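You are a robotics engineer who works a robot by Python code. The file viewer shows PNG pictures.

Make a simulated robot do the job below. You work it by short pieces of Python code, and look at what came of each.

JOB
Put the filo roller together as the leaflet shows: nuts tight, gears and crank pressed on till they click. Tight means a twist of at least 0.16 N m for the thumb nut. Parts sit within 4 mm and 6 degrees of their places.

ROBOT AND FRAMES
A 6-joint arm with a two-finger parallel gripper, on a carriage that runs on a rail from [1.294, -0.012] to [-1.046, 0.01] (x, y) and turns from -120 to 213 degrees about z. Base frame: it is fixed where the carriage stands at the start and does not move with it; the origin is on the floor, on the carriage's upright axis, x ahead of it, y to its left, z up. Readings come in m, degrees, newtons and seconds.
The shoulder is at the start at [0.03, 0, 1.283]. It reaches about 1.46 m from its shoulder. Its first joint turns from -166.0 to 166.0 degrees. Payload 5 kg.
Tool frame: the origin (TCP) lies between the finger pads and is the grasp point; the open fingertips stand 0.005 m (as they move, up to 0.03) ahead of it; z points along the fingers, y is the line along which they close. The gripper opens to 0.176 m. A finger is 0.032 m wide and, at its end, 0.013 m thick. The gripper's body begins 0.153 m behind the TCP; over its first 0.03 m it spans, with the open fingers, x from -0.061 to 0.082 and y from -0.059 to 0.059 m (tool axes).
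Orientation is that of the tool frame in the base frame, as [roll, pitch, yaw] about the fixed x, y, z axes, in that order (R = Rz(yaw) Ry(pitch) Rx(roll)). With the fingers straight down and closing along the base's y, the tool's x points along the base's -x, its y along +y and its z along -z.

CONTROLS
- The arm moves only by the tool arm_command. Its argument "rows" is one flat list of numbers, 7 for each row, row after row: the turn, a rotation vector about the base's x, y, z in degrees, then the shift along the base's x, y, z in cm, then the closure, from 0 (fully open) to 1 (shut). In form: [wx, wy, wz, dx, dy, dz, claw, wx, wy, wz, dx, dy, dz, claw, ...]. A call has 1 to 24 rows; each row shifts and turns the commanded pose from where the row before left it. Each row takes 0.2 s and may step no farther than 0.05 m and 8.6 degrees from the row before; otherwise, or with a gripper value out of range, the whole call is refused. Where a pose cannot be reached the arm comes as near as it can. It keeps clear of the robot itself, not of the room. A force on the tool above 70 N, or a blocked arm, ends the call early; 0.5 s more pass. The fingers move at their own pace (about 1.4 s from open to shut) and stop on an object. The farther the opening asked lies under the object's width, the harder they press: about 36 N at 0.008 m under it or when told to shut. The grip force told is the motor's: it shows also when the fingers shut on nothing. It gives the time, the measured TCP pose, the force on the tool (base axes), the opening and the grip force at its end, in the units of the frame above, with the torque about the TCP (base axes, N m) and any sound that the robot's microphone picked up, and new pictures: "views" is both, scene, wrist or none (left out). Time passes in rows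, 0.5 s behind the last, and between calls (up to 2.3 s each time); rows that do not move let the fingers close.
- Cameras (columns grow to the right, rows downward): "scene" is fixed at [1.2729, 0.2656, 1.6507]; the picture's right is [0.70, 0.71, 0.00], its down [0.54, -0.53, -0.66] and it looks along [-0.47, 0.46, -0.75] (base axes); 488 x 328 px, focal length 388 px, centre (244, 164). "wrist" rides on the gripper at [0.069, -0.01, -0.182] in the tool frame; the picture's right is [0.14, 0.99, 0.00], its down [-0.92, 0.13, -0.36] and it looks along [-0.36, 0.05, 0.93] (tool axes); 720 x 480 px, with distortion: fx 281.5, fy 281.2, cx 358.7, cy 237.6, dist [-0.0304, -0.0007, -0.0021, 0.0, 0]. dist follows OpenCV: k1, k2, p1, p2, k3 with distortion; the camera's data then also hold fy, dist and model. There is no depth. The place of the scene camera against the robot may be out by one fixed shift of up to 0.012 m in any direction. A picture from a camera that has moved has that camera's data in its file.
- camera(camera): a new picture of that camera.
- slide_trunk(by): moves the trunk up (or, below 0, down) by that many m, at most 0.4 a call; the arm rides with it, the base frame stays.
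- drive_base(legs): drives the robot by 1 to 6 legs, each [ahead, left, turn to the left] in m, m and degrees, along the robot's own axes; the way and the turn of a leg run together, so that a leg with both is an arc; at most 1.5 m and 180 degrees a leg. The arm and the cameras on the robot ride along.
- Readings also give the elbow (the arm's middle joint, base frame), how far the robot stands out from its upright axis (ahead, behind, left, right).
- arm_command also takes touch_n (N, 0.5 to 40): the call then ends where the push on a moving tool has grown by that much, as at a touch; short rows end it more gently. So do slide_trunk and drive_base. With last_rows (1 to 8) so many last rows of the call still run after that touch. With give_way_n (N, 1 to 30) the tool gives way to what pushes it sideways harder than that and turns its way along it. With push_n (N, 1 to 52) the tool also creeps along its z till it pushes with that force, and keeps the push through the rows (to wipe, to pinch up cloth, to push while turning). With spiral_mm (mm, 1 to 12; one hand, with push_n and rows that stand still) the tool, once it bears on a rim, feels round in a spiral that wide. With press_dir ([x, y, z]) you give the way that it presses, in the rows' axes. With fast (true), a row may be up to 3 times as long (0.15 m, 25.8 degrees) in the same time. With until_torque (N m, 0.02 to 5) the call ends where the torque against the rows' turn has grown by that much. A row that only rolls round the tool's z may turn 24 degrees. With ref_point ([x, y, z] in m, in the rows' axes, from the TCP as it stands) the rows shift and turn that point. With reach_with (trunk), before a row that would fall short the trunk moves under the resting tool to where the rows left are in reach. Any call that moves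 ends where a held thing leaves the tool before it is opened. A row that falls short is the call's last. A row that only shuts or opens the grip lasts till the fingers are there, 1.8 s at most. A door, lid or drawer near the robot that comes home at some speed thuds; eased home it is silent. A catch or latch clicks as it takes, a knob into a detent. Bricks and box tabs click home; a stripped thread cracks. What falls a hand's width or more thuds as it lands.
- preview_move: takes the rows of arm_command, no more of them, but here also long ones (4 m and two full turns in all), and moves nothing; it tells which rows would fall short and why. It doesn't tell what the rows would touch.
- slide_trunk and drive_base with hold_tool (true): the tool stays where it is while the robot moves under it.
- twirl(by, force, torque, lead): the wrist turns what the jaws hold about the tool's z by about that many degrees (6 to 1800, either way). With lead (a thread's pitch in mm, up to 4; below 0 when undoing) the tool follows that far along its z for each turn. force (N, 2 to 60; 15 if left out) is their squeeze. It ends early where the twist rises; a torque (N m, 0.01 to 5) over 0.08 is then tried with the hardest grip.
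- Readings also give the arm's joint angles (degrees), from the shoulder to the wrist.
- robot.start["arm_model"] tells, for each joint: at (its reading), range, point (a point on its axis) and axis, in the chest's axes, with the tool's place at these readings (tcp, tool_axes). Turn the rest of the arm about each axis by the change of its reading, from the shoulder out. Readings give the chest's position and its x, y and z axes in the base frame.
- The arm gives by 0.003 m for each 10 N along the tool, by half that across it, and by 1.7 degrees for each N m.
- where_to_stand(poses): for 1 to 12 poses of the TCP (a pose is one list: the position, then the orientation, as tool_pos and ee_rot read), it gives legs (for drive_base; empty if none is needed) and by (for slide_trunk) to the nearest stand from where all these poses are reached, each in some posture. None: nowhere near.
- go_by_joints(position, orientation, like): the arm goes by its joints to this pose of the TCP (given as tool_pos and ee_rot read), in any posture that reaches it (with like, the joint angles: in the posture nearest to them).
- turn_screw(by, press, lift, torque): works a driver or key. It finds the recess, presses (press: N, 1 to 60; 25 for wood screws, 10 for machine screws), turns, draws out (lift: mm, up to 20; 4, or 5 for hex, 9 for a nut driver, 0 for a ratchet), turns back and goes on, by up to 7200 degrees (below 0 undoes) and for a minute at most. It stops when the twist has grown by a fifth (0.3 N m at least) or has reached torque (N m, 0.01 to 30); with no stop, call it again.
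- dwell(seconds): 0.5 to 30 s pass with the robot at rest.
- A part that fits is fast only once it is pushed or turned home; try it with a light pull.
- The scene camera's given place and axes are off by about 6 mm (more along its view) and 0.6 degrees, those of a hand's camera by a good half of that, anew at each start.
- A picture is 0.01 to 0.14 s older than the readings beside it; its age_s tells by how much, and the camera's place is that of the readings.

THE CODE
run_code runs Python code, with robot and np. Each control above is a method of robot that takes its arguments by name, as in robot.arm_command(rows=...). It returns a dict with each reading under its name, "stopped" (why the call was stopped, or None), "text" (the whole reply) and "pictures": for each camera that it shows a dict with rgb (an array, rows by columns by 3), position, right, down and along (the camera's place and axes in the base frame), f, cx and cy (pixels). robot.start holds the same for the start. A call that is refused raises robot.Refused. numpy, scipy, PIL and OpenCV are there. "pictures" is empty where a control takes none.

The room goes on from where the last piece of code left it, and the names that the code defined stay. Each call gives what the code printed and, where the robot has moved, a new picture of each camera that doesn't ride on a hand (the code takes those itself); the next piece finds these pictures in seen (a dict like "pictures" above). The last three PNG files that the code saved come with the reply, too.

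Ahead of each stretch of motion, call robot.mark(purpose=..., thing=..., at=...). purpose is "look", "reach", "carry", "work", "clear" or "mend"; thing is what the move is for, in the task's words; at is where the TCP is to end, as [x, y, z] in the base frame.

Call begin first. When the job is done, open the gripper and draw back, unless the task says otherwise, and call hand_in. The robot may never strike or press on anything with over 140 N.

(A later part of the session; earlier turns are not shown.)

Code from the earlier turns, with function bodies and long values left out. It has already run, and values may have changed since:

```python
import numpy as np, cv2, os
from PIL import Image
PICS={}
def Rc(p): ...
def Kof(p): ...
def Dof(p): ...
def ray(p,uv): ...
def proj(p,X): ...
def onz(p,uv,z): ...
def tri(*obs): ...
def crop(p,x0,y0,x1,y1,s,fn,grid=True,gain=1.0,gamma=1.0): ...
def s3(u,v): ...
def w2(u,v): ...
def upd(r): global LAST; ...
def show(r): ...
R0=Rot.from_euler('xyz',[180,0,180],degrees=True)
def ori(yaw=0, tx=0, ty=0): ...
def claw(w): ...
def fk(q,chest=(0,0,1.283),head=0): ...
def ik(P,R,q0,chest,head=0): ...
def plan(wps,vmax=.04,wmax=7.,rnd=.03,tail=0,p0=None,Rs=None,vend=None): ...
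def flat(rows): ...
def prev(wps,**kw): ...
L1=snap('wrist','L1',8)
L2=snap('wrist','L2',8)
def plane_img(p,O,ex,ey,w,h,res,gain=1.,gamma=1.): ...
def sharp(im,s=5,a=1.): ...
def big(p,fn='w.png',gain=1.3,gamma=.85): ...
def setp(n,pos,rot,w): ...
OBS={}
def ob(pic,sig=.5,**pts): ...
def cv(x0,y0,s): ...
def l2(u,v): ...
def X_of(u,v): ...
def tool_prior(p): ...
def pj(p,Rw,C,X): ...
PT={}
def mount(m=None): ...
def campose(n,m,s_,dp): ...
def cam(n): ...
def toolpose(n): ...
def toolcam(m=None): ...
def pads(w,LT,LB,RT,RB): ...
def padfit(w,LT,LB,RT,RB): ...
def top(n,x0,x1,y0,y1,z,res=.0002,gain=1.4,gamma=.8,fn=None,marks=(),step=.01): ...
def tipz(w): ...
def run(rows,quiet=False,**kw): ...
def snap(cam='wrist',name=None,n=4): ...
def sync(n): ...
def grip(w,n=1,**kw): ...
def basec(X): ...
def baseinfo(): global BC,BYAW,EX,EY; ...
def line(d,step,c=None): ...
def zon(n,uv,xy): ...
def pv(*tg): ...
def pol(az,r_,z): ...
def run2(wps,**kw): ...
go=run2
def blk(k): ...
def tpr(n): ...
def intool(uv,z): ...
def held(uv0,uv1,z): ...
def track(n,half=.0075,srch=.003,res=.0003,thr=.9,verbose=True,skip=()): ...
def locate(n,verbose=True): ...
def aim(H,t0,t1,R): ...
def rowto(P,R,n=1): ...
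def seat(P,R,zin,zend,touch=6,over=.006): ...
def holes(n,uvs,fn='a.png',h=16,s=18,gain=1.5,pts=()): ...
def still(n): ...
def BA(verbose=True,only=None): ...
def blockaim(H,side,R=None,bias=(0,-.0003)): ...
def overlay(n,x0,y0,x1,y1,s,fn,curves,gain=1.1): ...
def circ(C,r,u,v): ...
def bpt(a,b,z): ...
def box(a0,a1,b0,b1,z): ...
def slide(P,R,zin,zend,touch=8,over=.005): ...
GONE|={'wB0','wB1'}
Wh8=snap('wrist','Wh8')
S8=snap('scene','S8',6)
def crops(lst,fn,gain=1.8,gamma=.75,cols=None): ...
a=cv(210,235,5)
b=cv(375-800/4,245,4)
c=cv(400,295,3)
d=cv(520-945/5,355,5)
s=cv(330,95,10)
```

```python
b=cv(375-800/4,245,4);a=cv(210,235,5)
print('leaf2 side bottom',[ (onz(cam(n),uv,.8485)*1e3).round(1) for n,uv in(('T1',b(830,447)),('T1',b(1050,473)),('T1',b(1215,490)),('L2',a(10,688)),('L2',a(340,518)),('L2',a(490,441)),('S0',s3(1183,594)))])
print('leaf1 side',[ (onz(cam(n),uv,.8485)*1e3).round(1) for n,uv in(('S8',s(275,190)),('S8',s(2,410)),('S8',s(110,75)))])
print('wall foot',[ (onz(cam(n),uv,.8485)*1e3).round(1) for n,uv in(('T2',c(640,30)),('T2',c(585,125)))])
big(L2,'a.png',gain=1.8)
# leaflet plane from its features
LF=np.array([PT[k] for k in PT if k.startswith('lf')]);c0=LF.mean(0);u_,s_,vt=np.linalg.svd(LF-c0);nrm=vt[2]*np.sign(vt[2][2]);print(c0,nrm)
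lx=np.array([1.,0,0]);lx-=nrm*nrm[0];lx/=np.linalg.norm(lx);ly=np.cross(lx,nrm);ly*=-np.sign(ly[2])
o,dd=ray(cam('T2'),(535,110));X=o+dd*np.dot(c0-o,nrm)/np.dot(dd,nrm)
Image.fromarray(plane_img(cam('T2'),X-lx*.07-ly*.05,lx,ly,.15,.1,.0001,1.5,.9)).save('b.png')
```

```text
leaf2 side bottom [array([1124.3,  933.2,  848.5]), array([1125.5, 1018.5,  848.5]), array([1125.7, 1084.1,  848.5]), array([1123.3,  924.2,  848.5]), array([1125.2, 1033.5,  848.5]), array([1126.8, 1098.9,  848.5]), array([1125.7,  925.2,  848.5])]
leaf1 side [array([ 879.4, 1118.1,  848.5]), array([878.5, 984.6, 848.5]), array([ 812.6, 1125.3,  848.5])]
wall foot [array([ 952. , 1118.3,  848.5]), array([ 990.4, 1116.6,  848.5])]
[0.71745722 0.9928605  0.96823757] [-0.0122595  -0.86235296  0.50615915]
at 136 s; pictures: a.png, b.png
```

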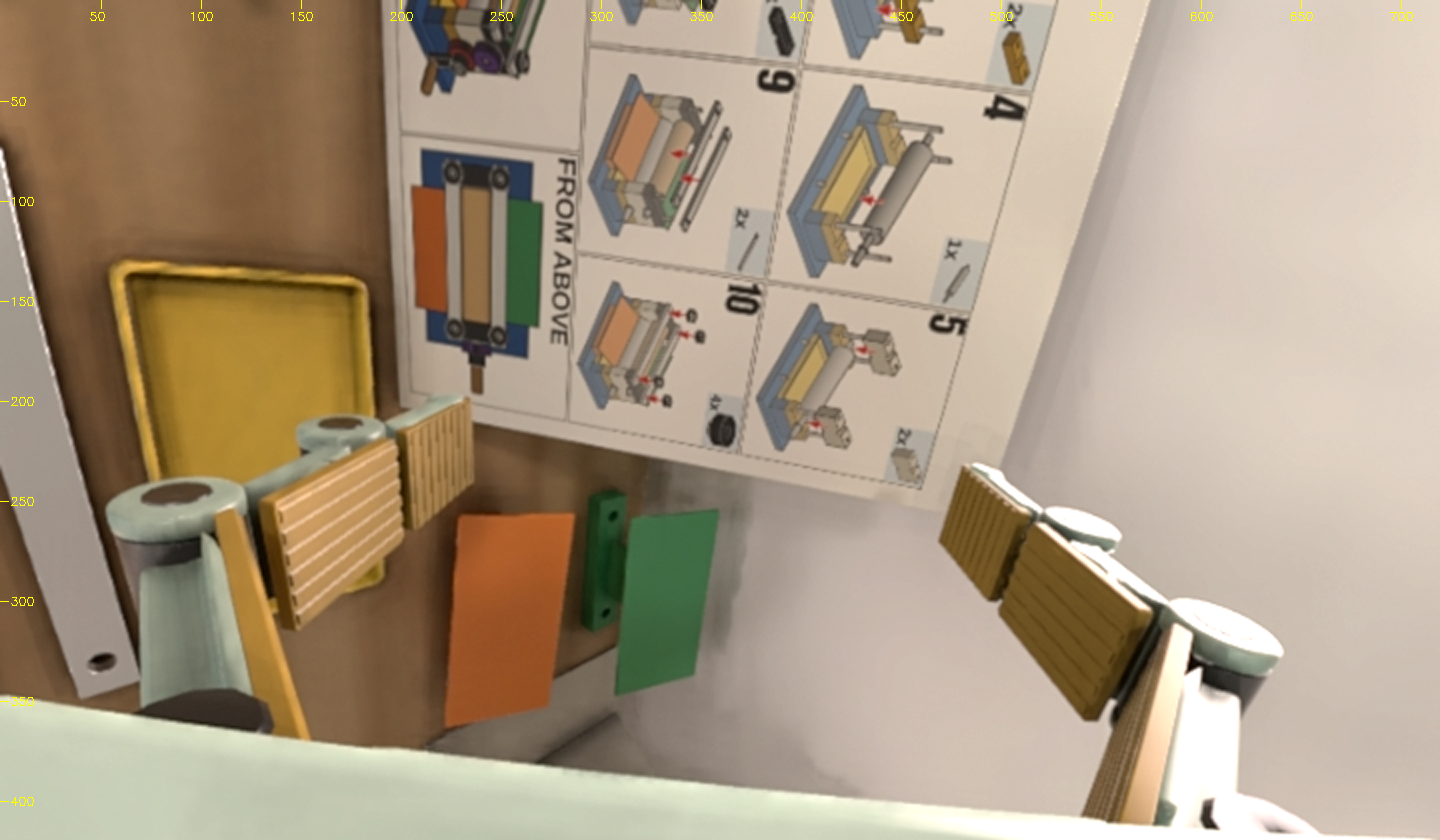

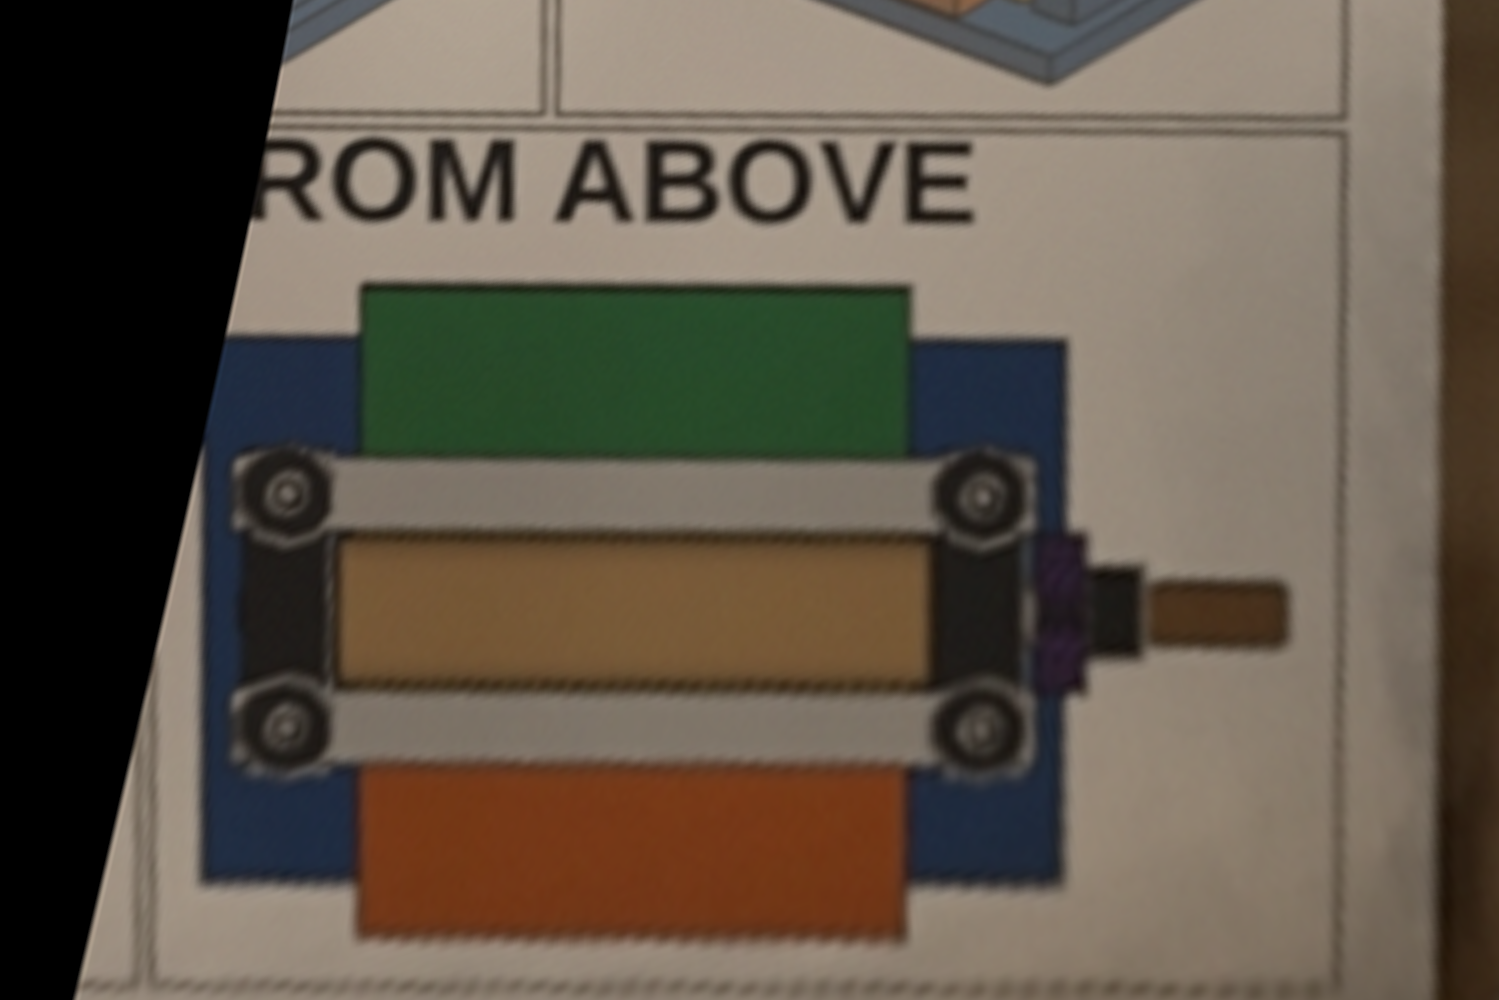

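```python
crops([(n,320,60,410,130,5) for n in('R2','R3','R5')],'a.png',gain=1,gamma=1)
crops([(n,300,300,390,380,5) for n in('R2','R3','R5')],'b.png',gain=1.2,gamma=1)
big(L1,'c.png',gain=1.6)
```

```text
at 136 s; pictures: a.png, b.png, c.png
```

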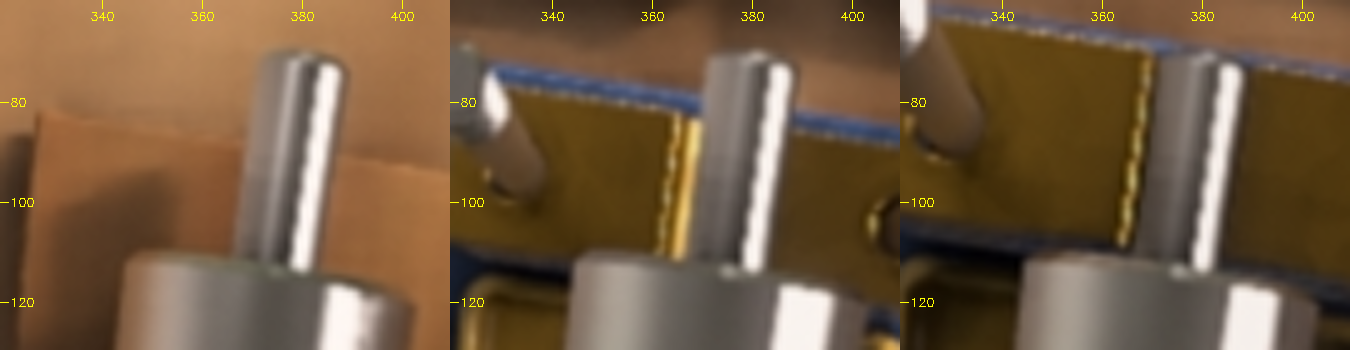

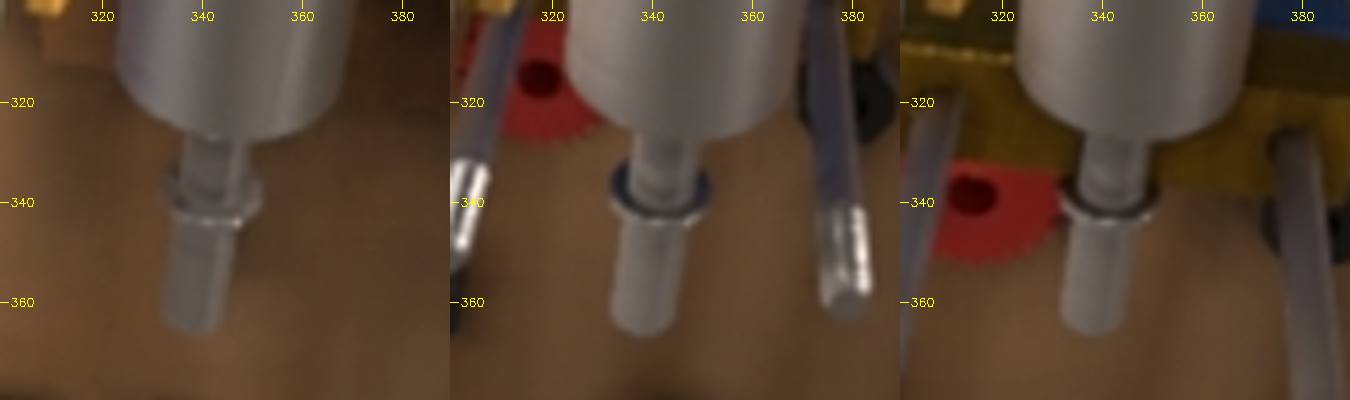

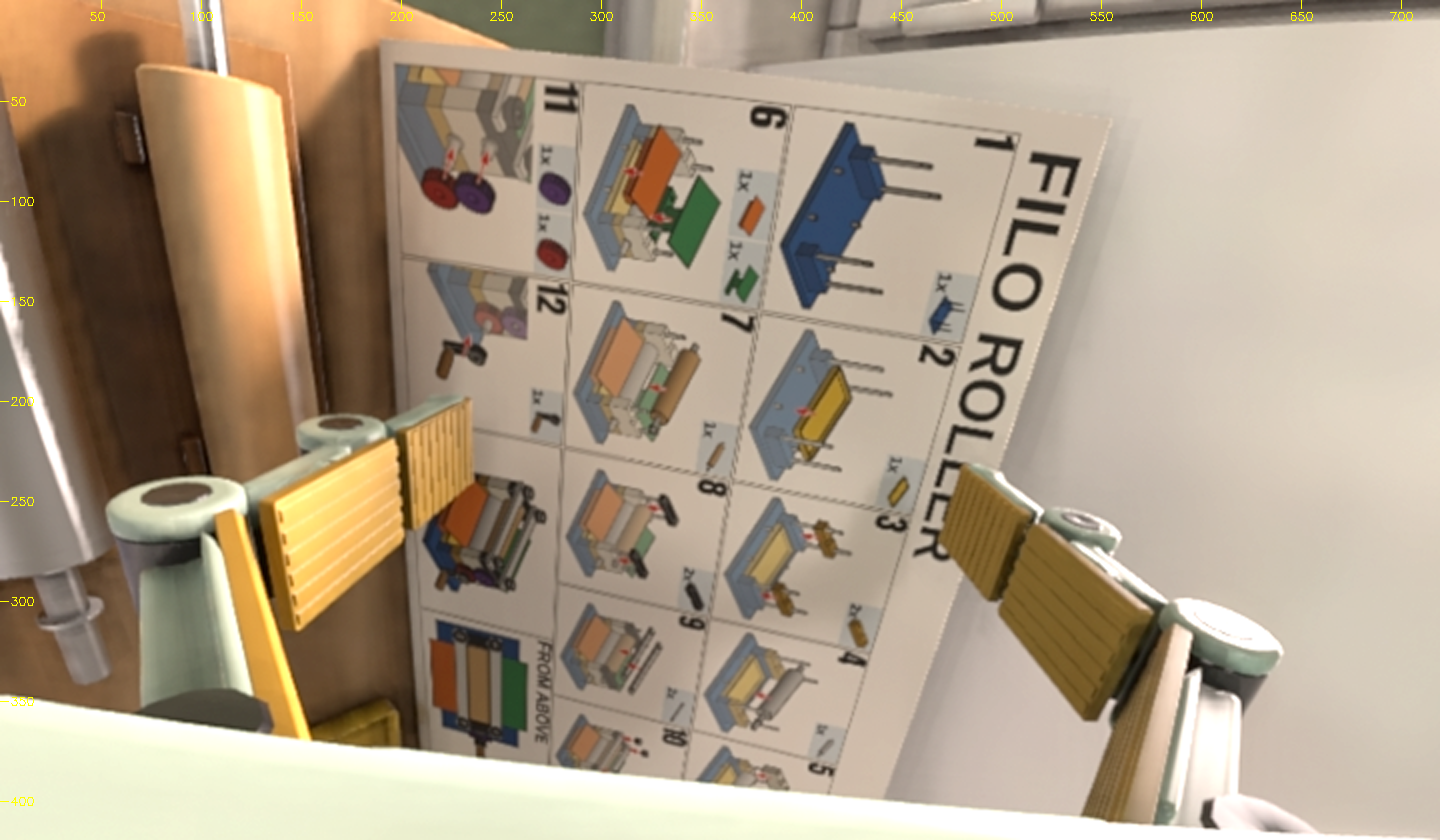

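```python
def plate(k):
    FL,BL,FR,BR=[PT[k+c] for c in('FL','BL','FR','BR')];d=FR+BR-FL-BL;yaw=np.degrees(np.arctan2(d[1],d[0]))
    ex=np.array([np.cos(np.radians(yaw)),np.sin(np.radians(yaw)),0]);ey_=np.array([-ex[1],ex[0],0]);return (FL+FR)/2,(BL+BR)/2,yaw,ex,ey_
F_,B_,oy,oex,oey=plate('o');oH=F_+oey*.0306;print(oH,oy)
g=oH-oey*.010;g[2]=.884
sync('Wh8')
robot.mark(purpose='clear',thing='white block',at=[.8435,.63,1.04])
grip(.034,quiet=True)
hv=g+[0,0,.05]
robot.mark(purpose='reach',thing='orange table',at=list(hv))
r=go([([.8435,.63,1.06],None,None),([1.0,.86,1.04],ori(90+oy),claw(.15)),(g+[0,0,.10],None,claw(.162)),(hv,None,None)],vmax=.04,rnd=.035,vend=.2)
O1=snap('wrist','O1');track('O1');big(O1,gain=1.5)
```

```text
[1.01509573 0.96615378 0.87602625] -5.998593827302615
t 139.9 stop None pos [1.013, 0.9559, 0.9339] rot [179.8, -0.1, -96.2] F [0.3, 0.0, 0.2] T [0.01, -0.02, -0.05] w 0.1622 g 0.2 J [13.4, 60.0, 0.0, 75.3, 0.2, 44.8, -4.0]
   | joints allow a turn about the tool's z of: [170.0, -160.0]
   reading-plan mm [-1.1 -0.3 -0.1] deg [-0.08  0.21 -0.2 ] est [1013.8  956.1  934. ]
O1 marks {'crank': 0.3, 'sB0': 0.2} dp [ 0.2 -0.1 -0. ]
O1 tool [1014.3  956.2  933.5] [ 8.394e+01 -1.000e-02  1.000e-01]
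at 140 s; pictures: scene, w.png
```

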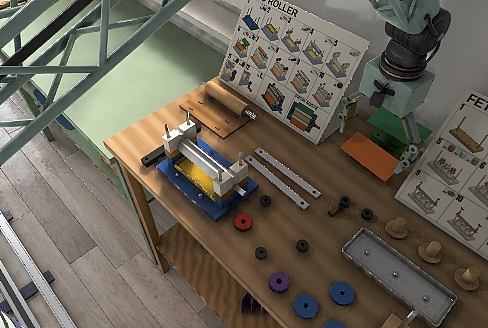

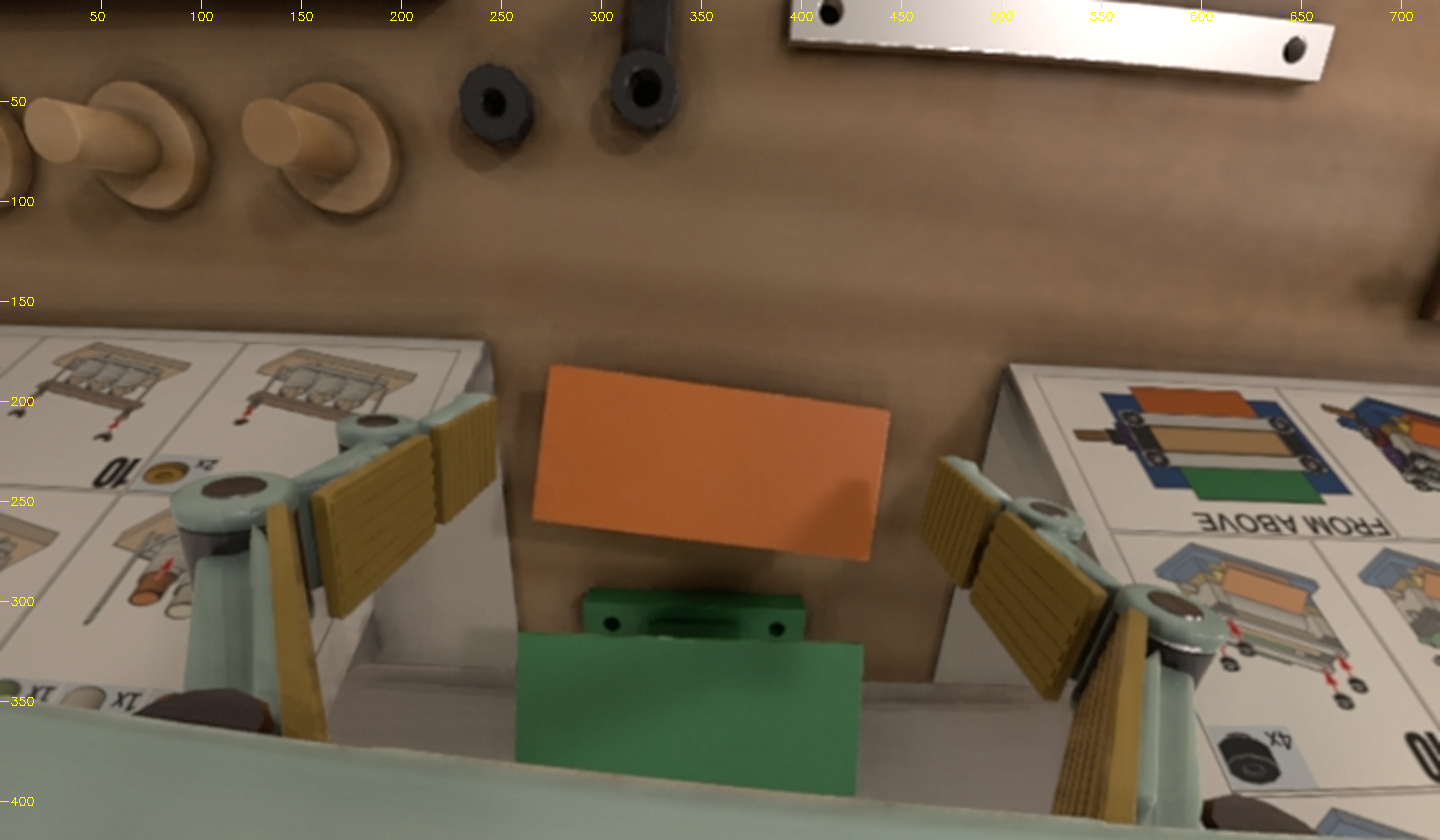

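```python
crop(O1,230,160,460,400,6,'a.png',True,1.8,.8)
crop(O1,140,230,280,370,8,'b.png',True,1.8,.8)
crop(O1,220,0,440,80,6.5,'c.png',True,1.8,.7)
```

```text
at 140 s; pictures: a.png, b.png, c.png
```

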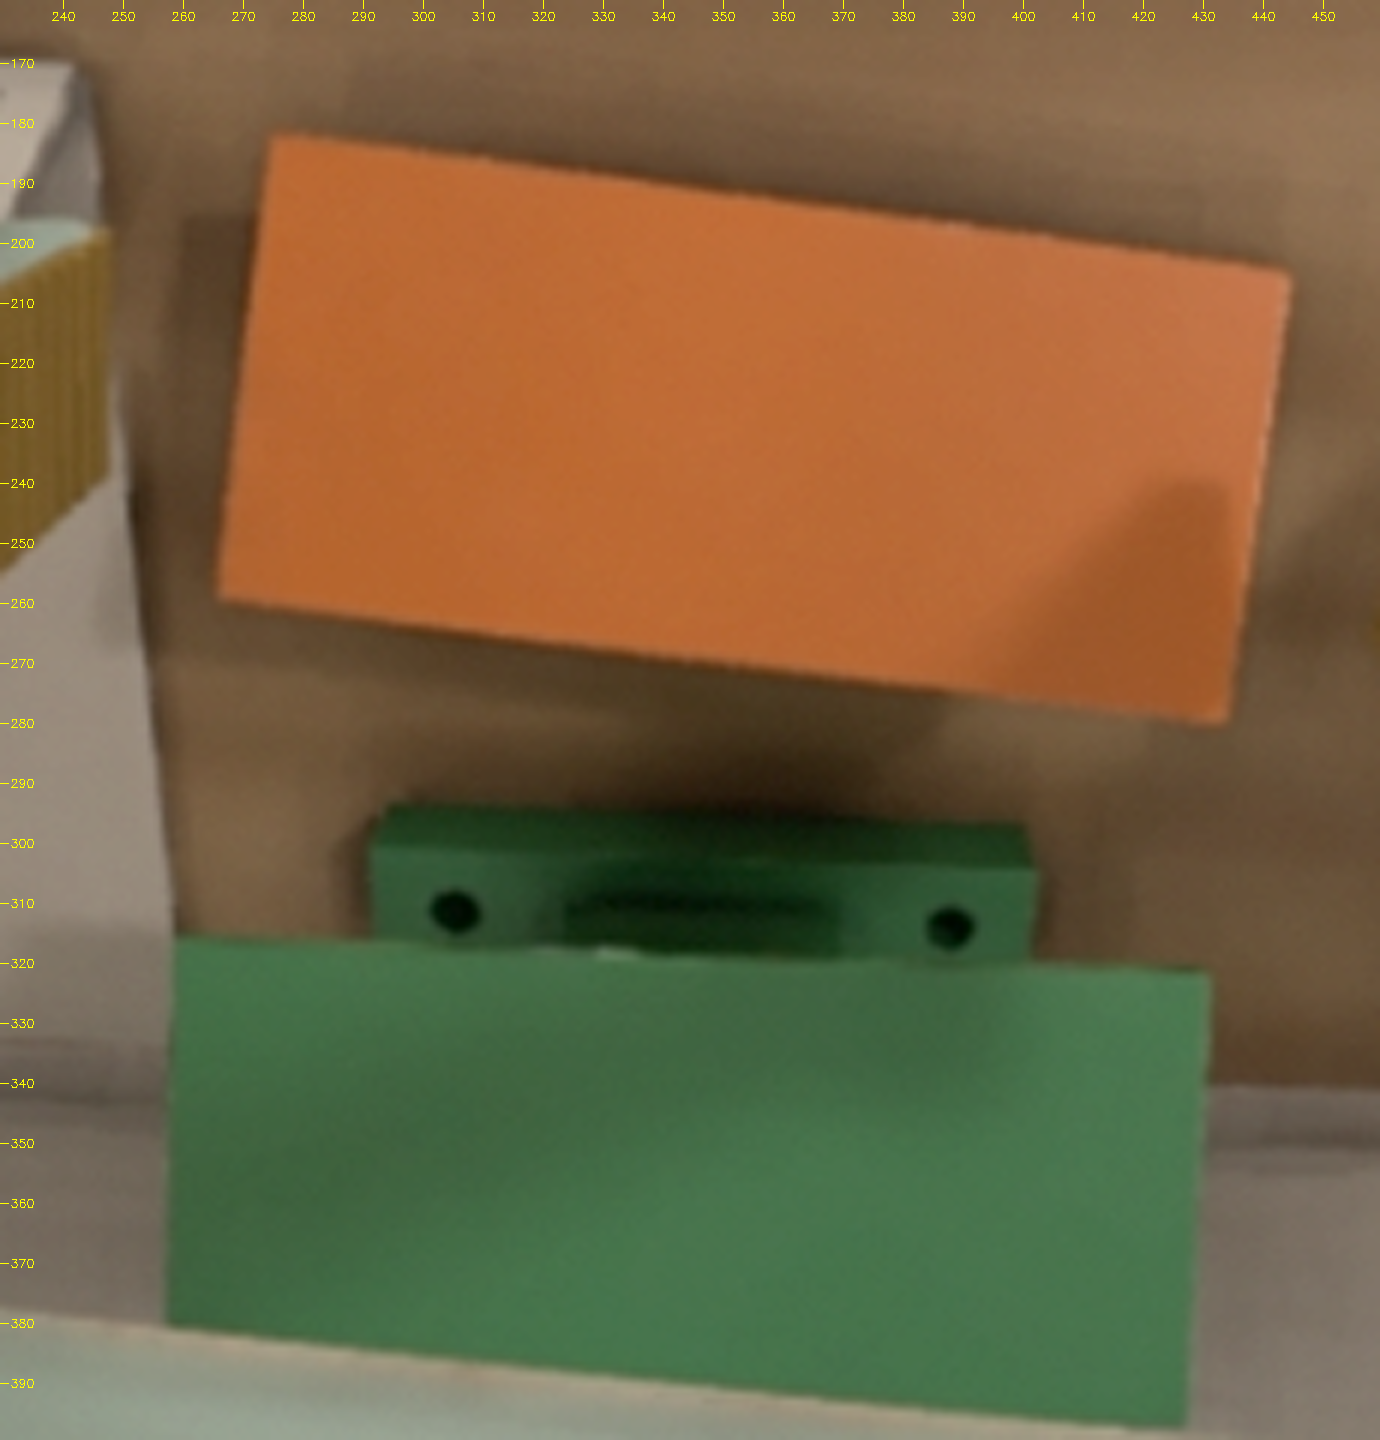

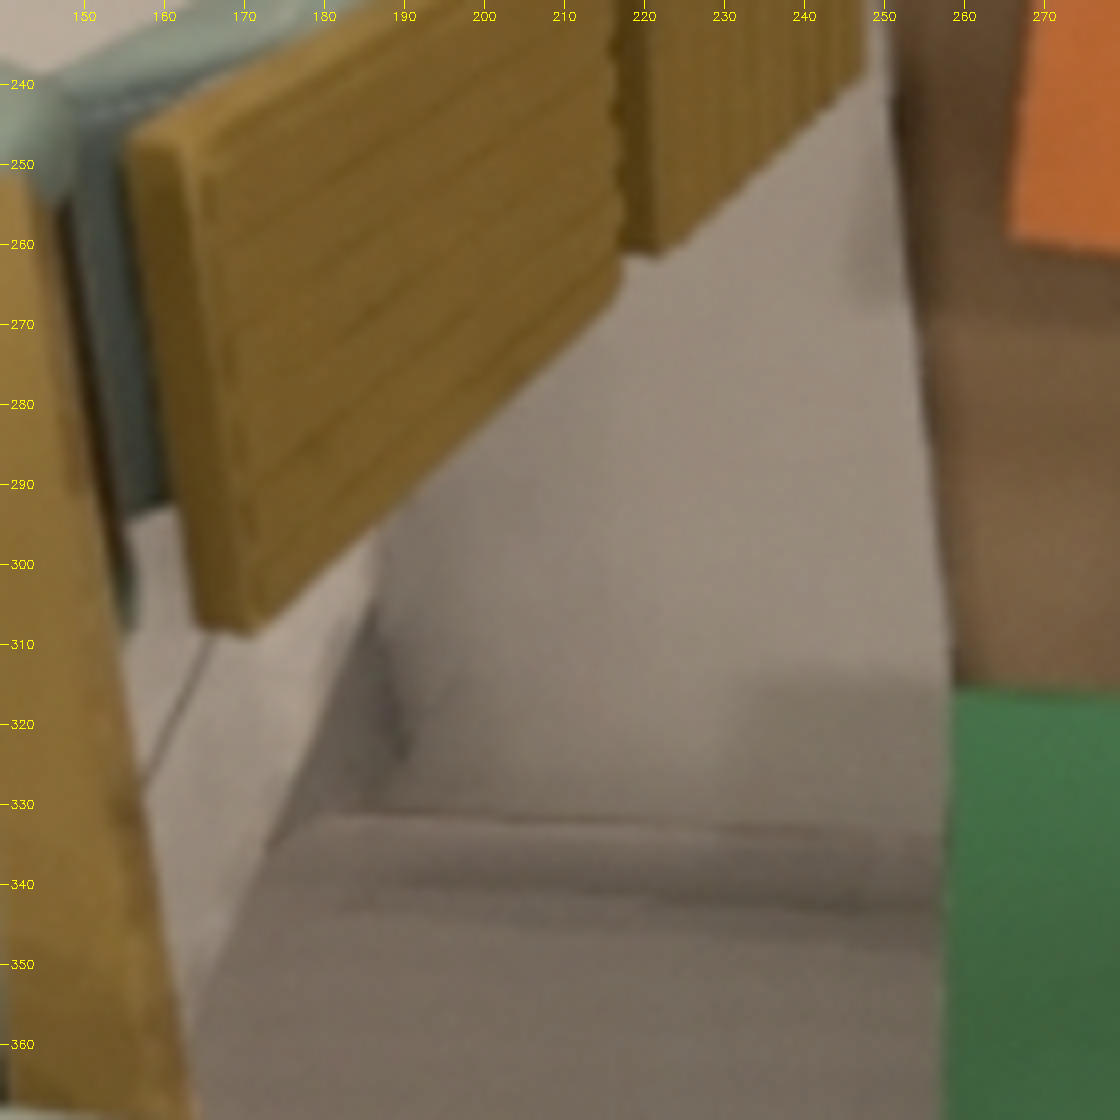

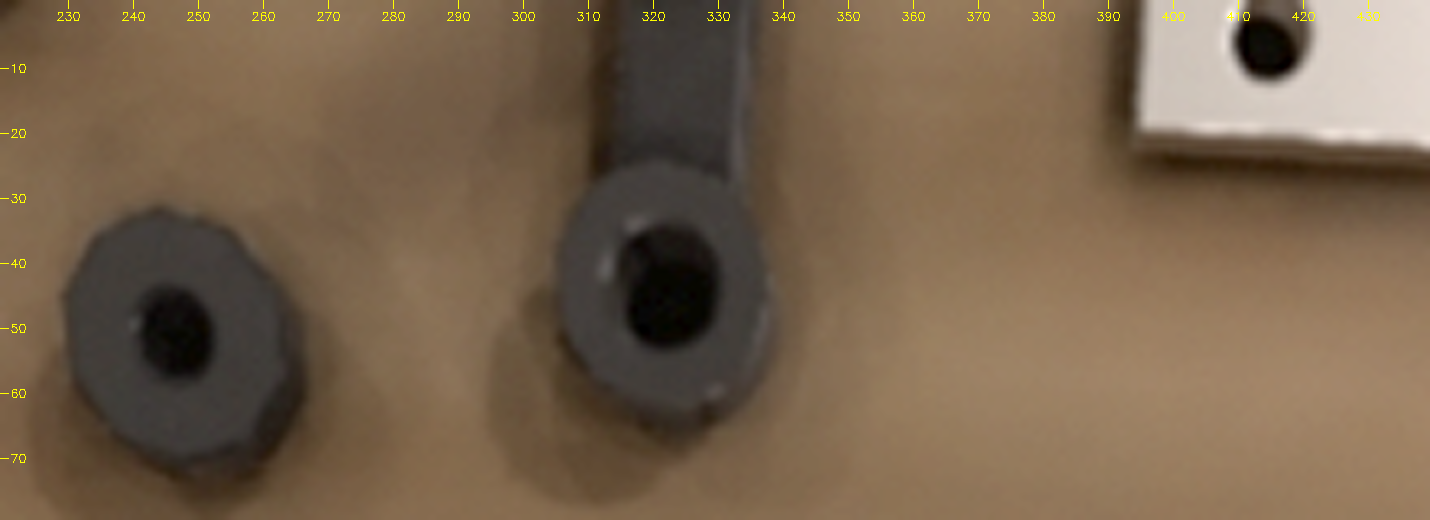

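```python
a=cv(230,160,6);b=cv(140,230,8);c=cv(220,0,6.5)
ob('O1',.5,oFR=a(272,131),oFL=a(1293,272),oBR=a(216,597),oBL=a(1227,725),gFR=a(175,936),gFL=a(1213,972),gH1=a(455,912),gH0=a(950,928),gfFR=a(368,846),crank=c(665,285),nutD=c(175,332),sB1=c(1271,33))
ob('T1',.5,nutD=(311.8,345.5));ob('S0',.7,nutD=cv(320,90,8)(377,983))
OBS.pop(('L2','gfFL'));OBS.pop(('T2','gfFL'))
BA()
for k in sorted(PT):
    if k[0] in 'og' or k=='nutD': print(k,(PT[k]*1e3).round(1))
def onx(n,uv,x): o,d=ray(cam(n),uv);return ((o+d*(x-o[0])/d[0])*1e3).round(1)
print('wedge foot',[(onz(cam('O1'),uv,.848)*1e3).round(1) for uv in(b(893,90),b(955,680),a(78,62))])
print('green foot bottom',[(onz(cam('O1'),uv,.848)*1e3).round(1) for uv in(a(388,802),a(1026,825))],zon('O1',a(388,802),PT['gfFR']))
print('wedge',[onx('O1',uv,1.1255) for uv in(b(940,835),b(330,812),b(405,755),b(375,610),b(268,850),b(200,1000))])
print('table back',[(onz(cam('O1'),uv,.848)*1e3).round(1) for uv in(a(1300,1087),a(1300,1145))])
F_,B_,oy,oex,oey=plate('o');oH=F_+oey*.0306;print(oH,oy,tpr('O1'))
```

```text
mount mm [ 4.5  1.4 -4.6] deg [ 0.24 -0.02  0.08]
S0 [('tipFL', 1.5)]
S8 [('gfFR', 1.4)]
W0 [('footFL', 1.3)]
gBL [ 949.3 1102.1  941.2]
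gBR [1099.  1101.5  941.1]
gFL [ 947.1 1036.9  918.9]
gFR [1097.2 1036.5  918.3]
gH0 [ 977.7 1071.1  863.5]
gH1 [1067.9 1070.8  863.6]
gfBL [ 963.  1083.5  863.6]
gfFL [ 969.9 1066.8  852.1]
gfFR [1083.2 1058.4  862. ]
nutD [1105.8  827.7  863. ]
oBL [ 943.8 1007.7  898.3]
oBR [1093.4  991.8  898.1]
oFL [937.  943.6 875.9]
oFR [1086.4  927.6  876.9]
wedge foot [array([1124.5,  995.7,  848. ]), array([1125.7, 1088.8,  848. ]), array([1125. ,  922.9,  848. ])]
green foot bottom [array([1082.6, 1058. ,  848. ]), array([ 962.7, 1058.8,  848. ])] (np.float64(847.1), np.float64(0.3))
wedge [array([1125.5, 1106.4,  860.7]), array([1125.5, 1006.8,  976.1]), array([1125.5, 1009.2,  966. ]), array([1125.5,  994.9,  965.4]), array([1125.5, 1004.3,  983.5]), array([1125.5, 1009.5,  993.8])]
table back [array([ 901.4, 1119.6,  848. ]), array([ 899.1, 1134.8,  848. ])]
[1.01490645 0.96599148 0.87642429] -6.085164369415301 (array([1013.9,  956.4,  933.1]), array([ 8.397e+01, -1.000e-02,  1.100e-01]))
at 140 s; pictures: none, as the robot has not moved
```

```python
crops([('S8',300,60,400,130,8),('O1',420,320,540,400,6)],'a.png',gain=1.6,gamma=1)
crops([('T2',570,280,660,360,7),('L2',305,205,400,290,7)],'b.png',gain=2.2,gamma=1)
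```

```text
at 140 s; pictures: a.png, b.png
```

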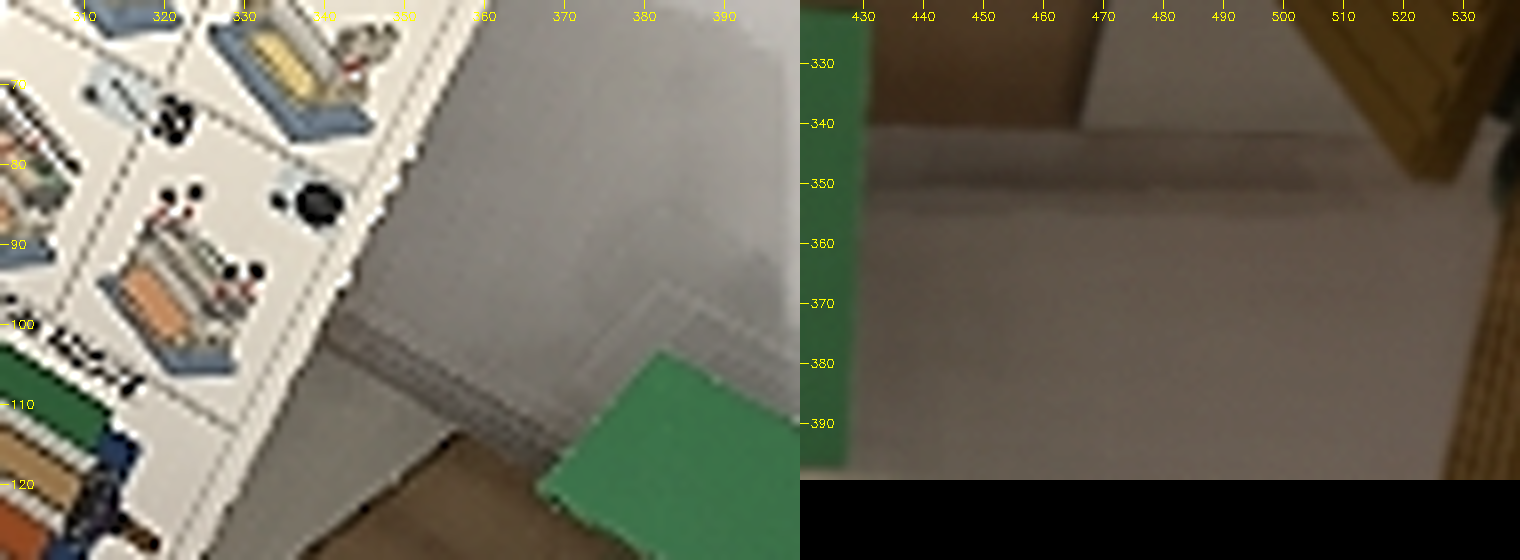

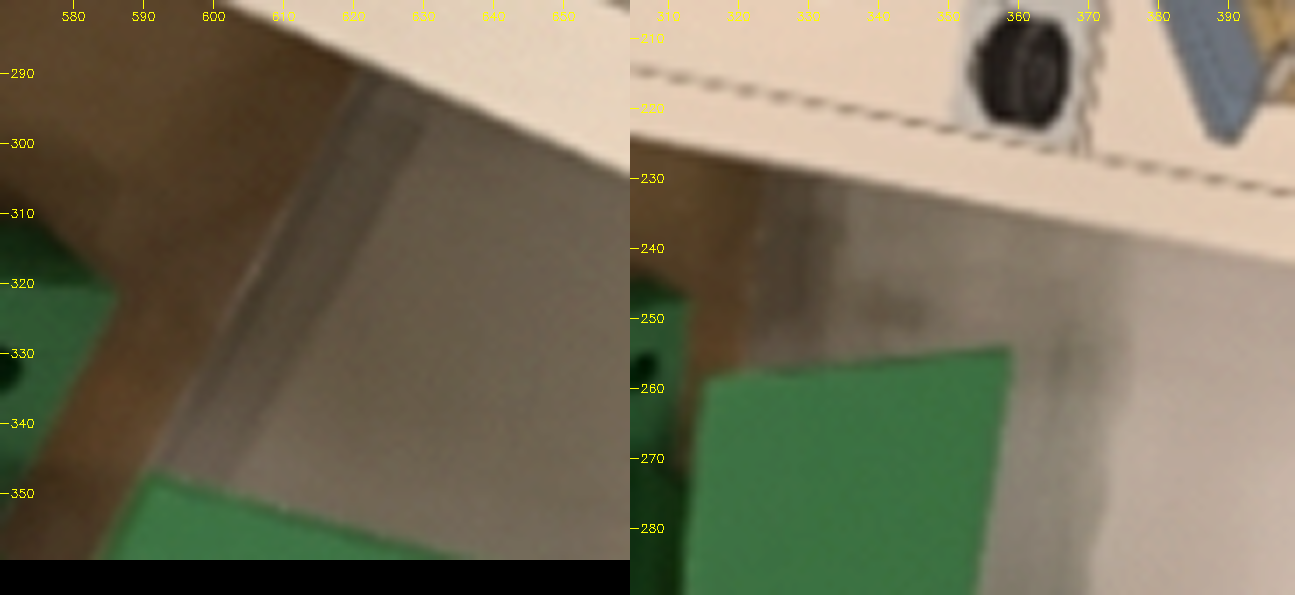

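```python
sync('O1')
g=oH-oey*.010;g[2]=.884
robot.mark(purpose='reach',thing='orange table',at=list(g))
r=go([(g+[0,0,.025],ori(90+oy),claw(.159)),(g,None,None)],vmax=.02,vend=.2)
r=grip(.135)
O2=snap('wrist','O2');GONE|={k for k in PT if k[0]=='o'};track('O2');big(O2,gain=1.5);crop(O2,230,160,480,330,6,'a.png',True,1.8,.8)
```

```text
t 141.5 stop None pos [1.0144, 0.957, 0.8845] rot [-179.9, 0.0, -96.2] F [-0.4, 0.7, -1.4] T [-0.05, 0.0, 0.01] w 0.1591 g 0.0 J [13.4, 63.1, 0.0, 75.0, -0.2, 41.9, -3.7]
   | joints allow a turn about the tool's z of: [170.0, -170.0]
   reading-plan mm [0.6 1.  0.5] deg [-0.01 -0.1  -0.11] est [1014.   956.3  884.1]
t 142.0 stop None pos [1.0144, 0.9568, 0.8847] rot [-179.9, 0.0, -96.2] F [-0.4, -0.4, 0.8] T [-0.05, -0.02, 0.02] w 0.1497 g 35.6 J [13.4, 63.1, 0.0, 74.9, -0.2, 42.0, -3.7]
   | mean force: [0.01, 0.2, 0.26]
   | joints allow a turn about the tool's z of: [170.0, -170.0]
   reading-plan mm [0.4 0.5 0.6] deg [-0.01 -0.07 -0.09] est [1014.1  956.4  884.3]
O2 marks {'crank': 0.3, 'gFL': 0.3, 'gH0': 0.2, 'gH1': 0.2, 'gfFR': 0.3, 'nutD': 0.3} dp [ 0.3 -0.1  0.1]
O2 tool [1014.7  956.7  884.3] [ 8.392e+01  0.000e+00 -7.000e-02]
at 142 s; pictures: scene, w.png, a.png
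```

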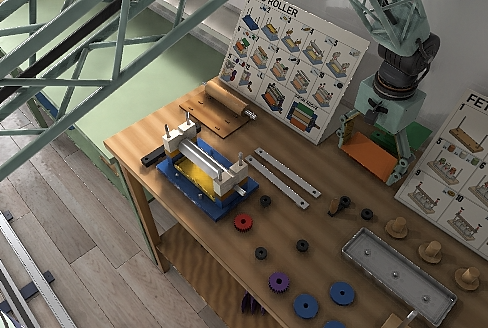

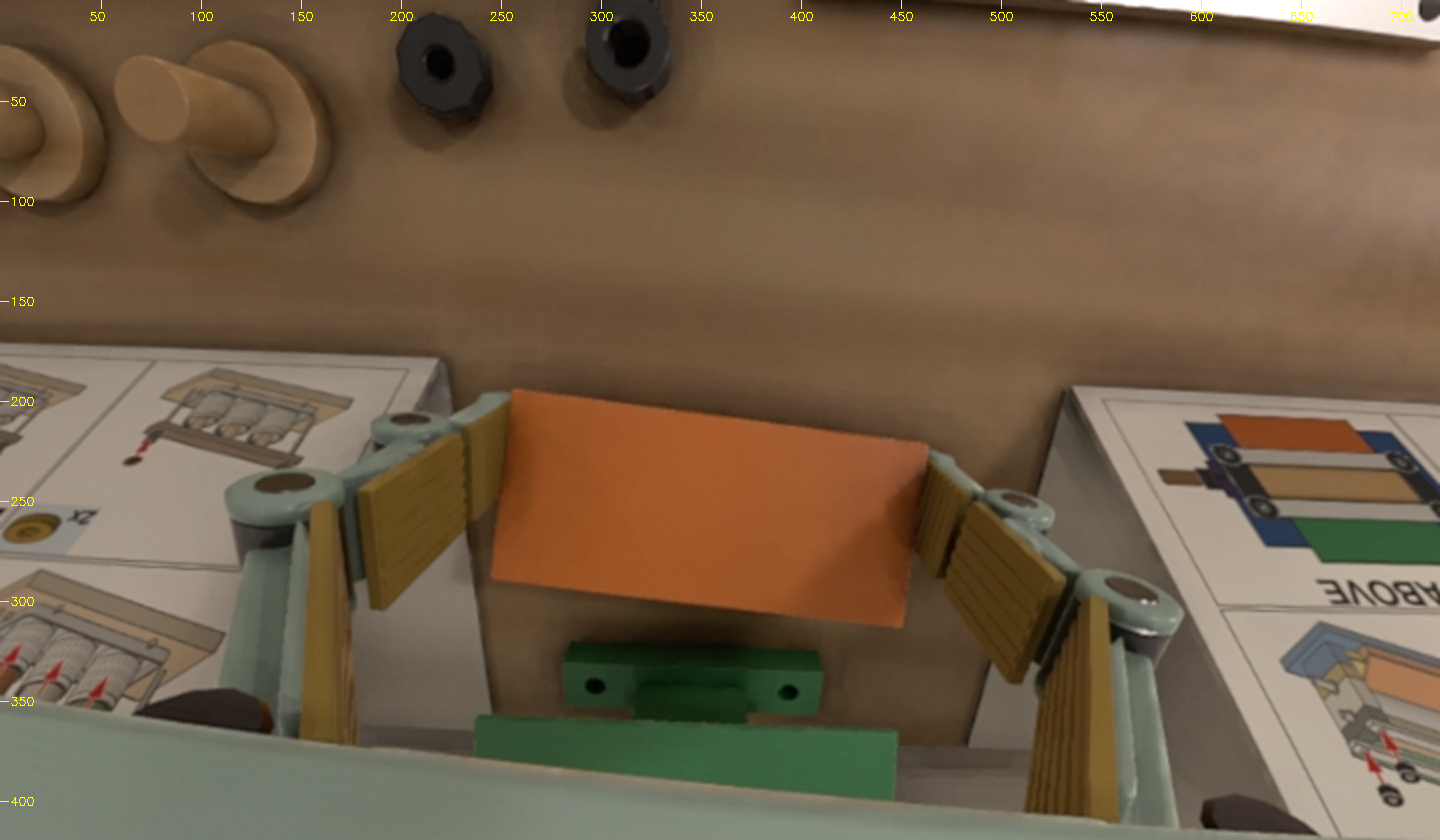

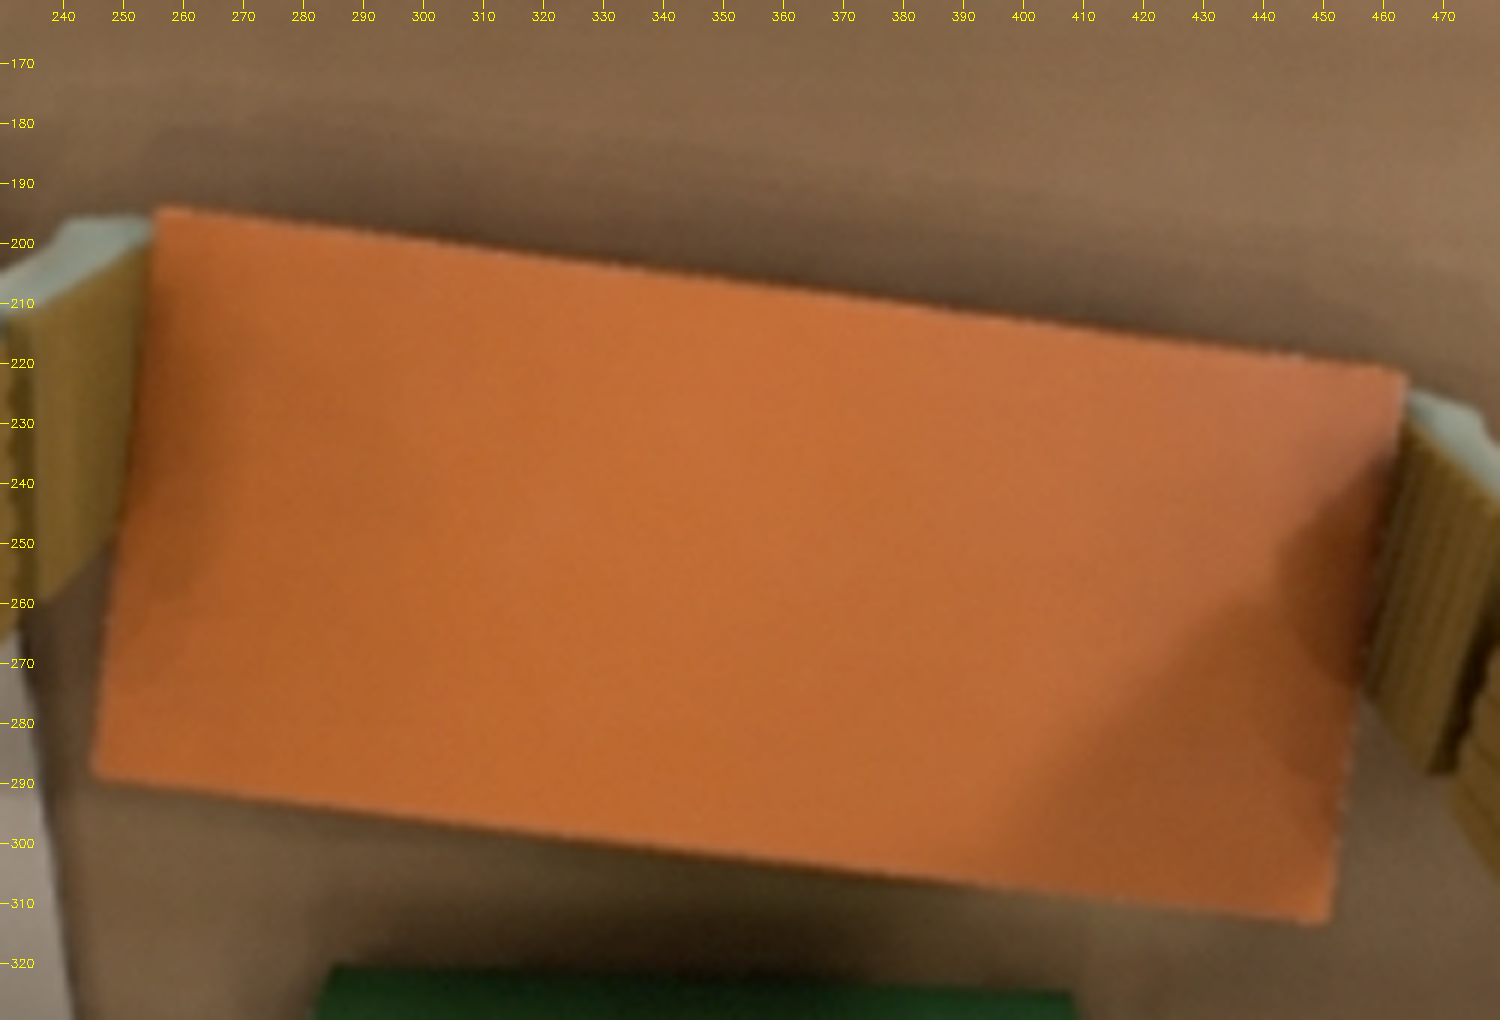

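```python
a=cv(230,160,6)
f0,f1=intool(a(156,204),.0079),intool(a(1410,371),.0079);b0,b1=intool(a(91,775),-.0139),intool(a(1330,928),-.0139)
print((np.array([f0,f1,b0,b1])*1e3).round(1))
fm=(f0+f1)/2;cy=(f0+f1+b0+b1)[1]/4
H=(np.array([fm[0]-.0306,cy-.045,.03]),np.array([fm[0]-.0306,cy+.045,.03]))
pinF=(bpt(.045,-.059,.878),bpt(-.045,-.059,.878));print(pinF,PT['pinFR'],PT['pinFL'],PT['pinBR'],PT['pinBL'])
P,R=aim(H,pinF[0],pinF[1],ori(90));P[2]=.925;print(P,(R*R0.inv()).as_euler('zxy',degrees=True))
sync('O2')
robot.mark(purpose='carry',thing='orange table',at=list(P))
r=go([([1.012,.945,.96],None,None),([.95,.78,1.075],ori(88),None),([P[0]+.005,P[1]+.002,1.08],R,None),([P[0],P[1],1.0],None,None),(P,None,None)],vmax=.04,rnd=.03,vend=.17)
O3=snap('wrist','O3');track('O3');big(O3,gain=1.2)
S9=snap('scene','S9',6);crop(S9,140,130,260,230,10,'b.png',True,1.2,.8)
```

```text
[[ 20.9 -75.2   7.9]
 [ 21.3  75.3   7.9]
 [-43.6 -75.2 -13.9]
 [-44.2  76.  -13.9]]
(array([0.79383907, 0.57071956, 0.878     ]), array([0.70384153, 0.57005357, 0.878     ])) [0.79400499 0.57033084 0.8787921 ] [0.70408775 0.569688   0.8787738 ] [0.79326522 0.68858415 0.87885584] [0.70338037 0.68788601 0.87868335]
[0.74915509 0.56091198 0.925     ] [90.42398612  0.          0.        ]
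t 146.9 stop None pos [0.7487, 0.56, 0.9246] rot [-180.0, 0.1, -89.5] F [0.3, 0.1, -0.3] T [0.02, 0.0, 0.01] w 0.1497 g 35.5 J [-7.3, 43.2, 0.0, 133.8, -0.1, 2.9, 10.6]
   | joints allow a turn about the tool's z of: [170.0, -190.0]
   reading-plan mm [-0.5 -0.9 -0.4] deg [0.1  0.   0.08] est [749.  560.7 924.9]
O3 marks {'baseFR': 2.3, 'nutB': 0.0, 'sA0': 0.4, 'cA0': 0.2} dp [-0.5  0.4 -0.2]
O3 tool [748.7 560.2 925.3] [9.041e+01 3.000e-02 1.000e-02]
at 147 s; pictures: scene, w.png, b.png
```

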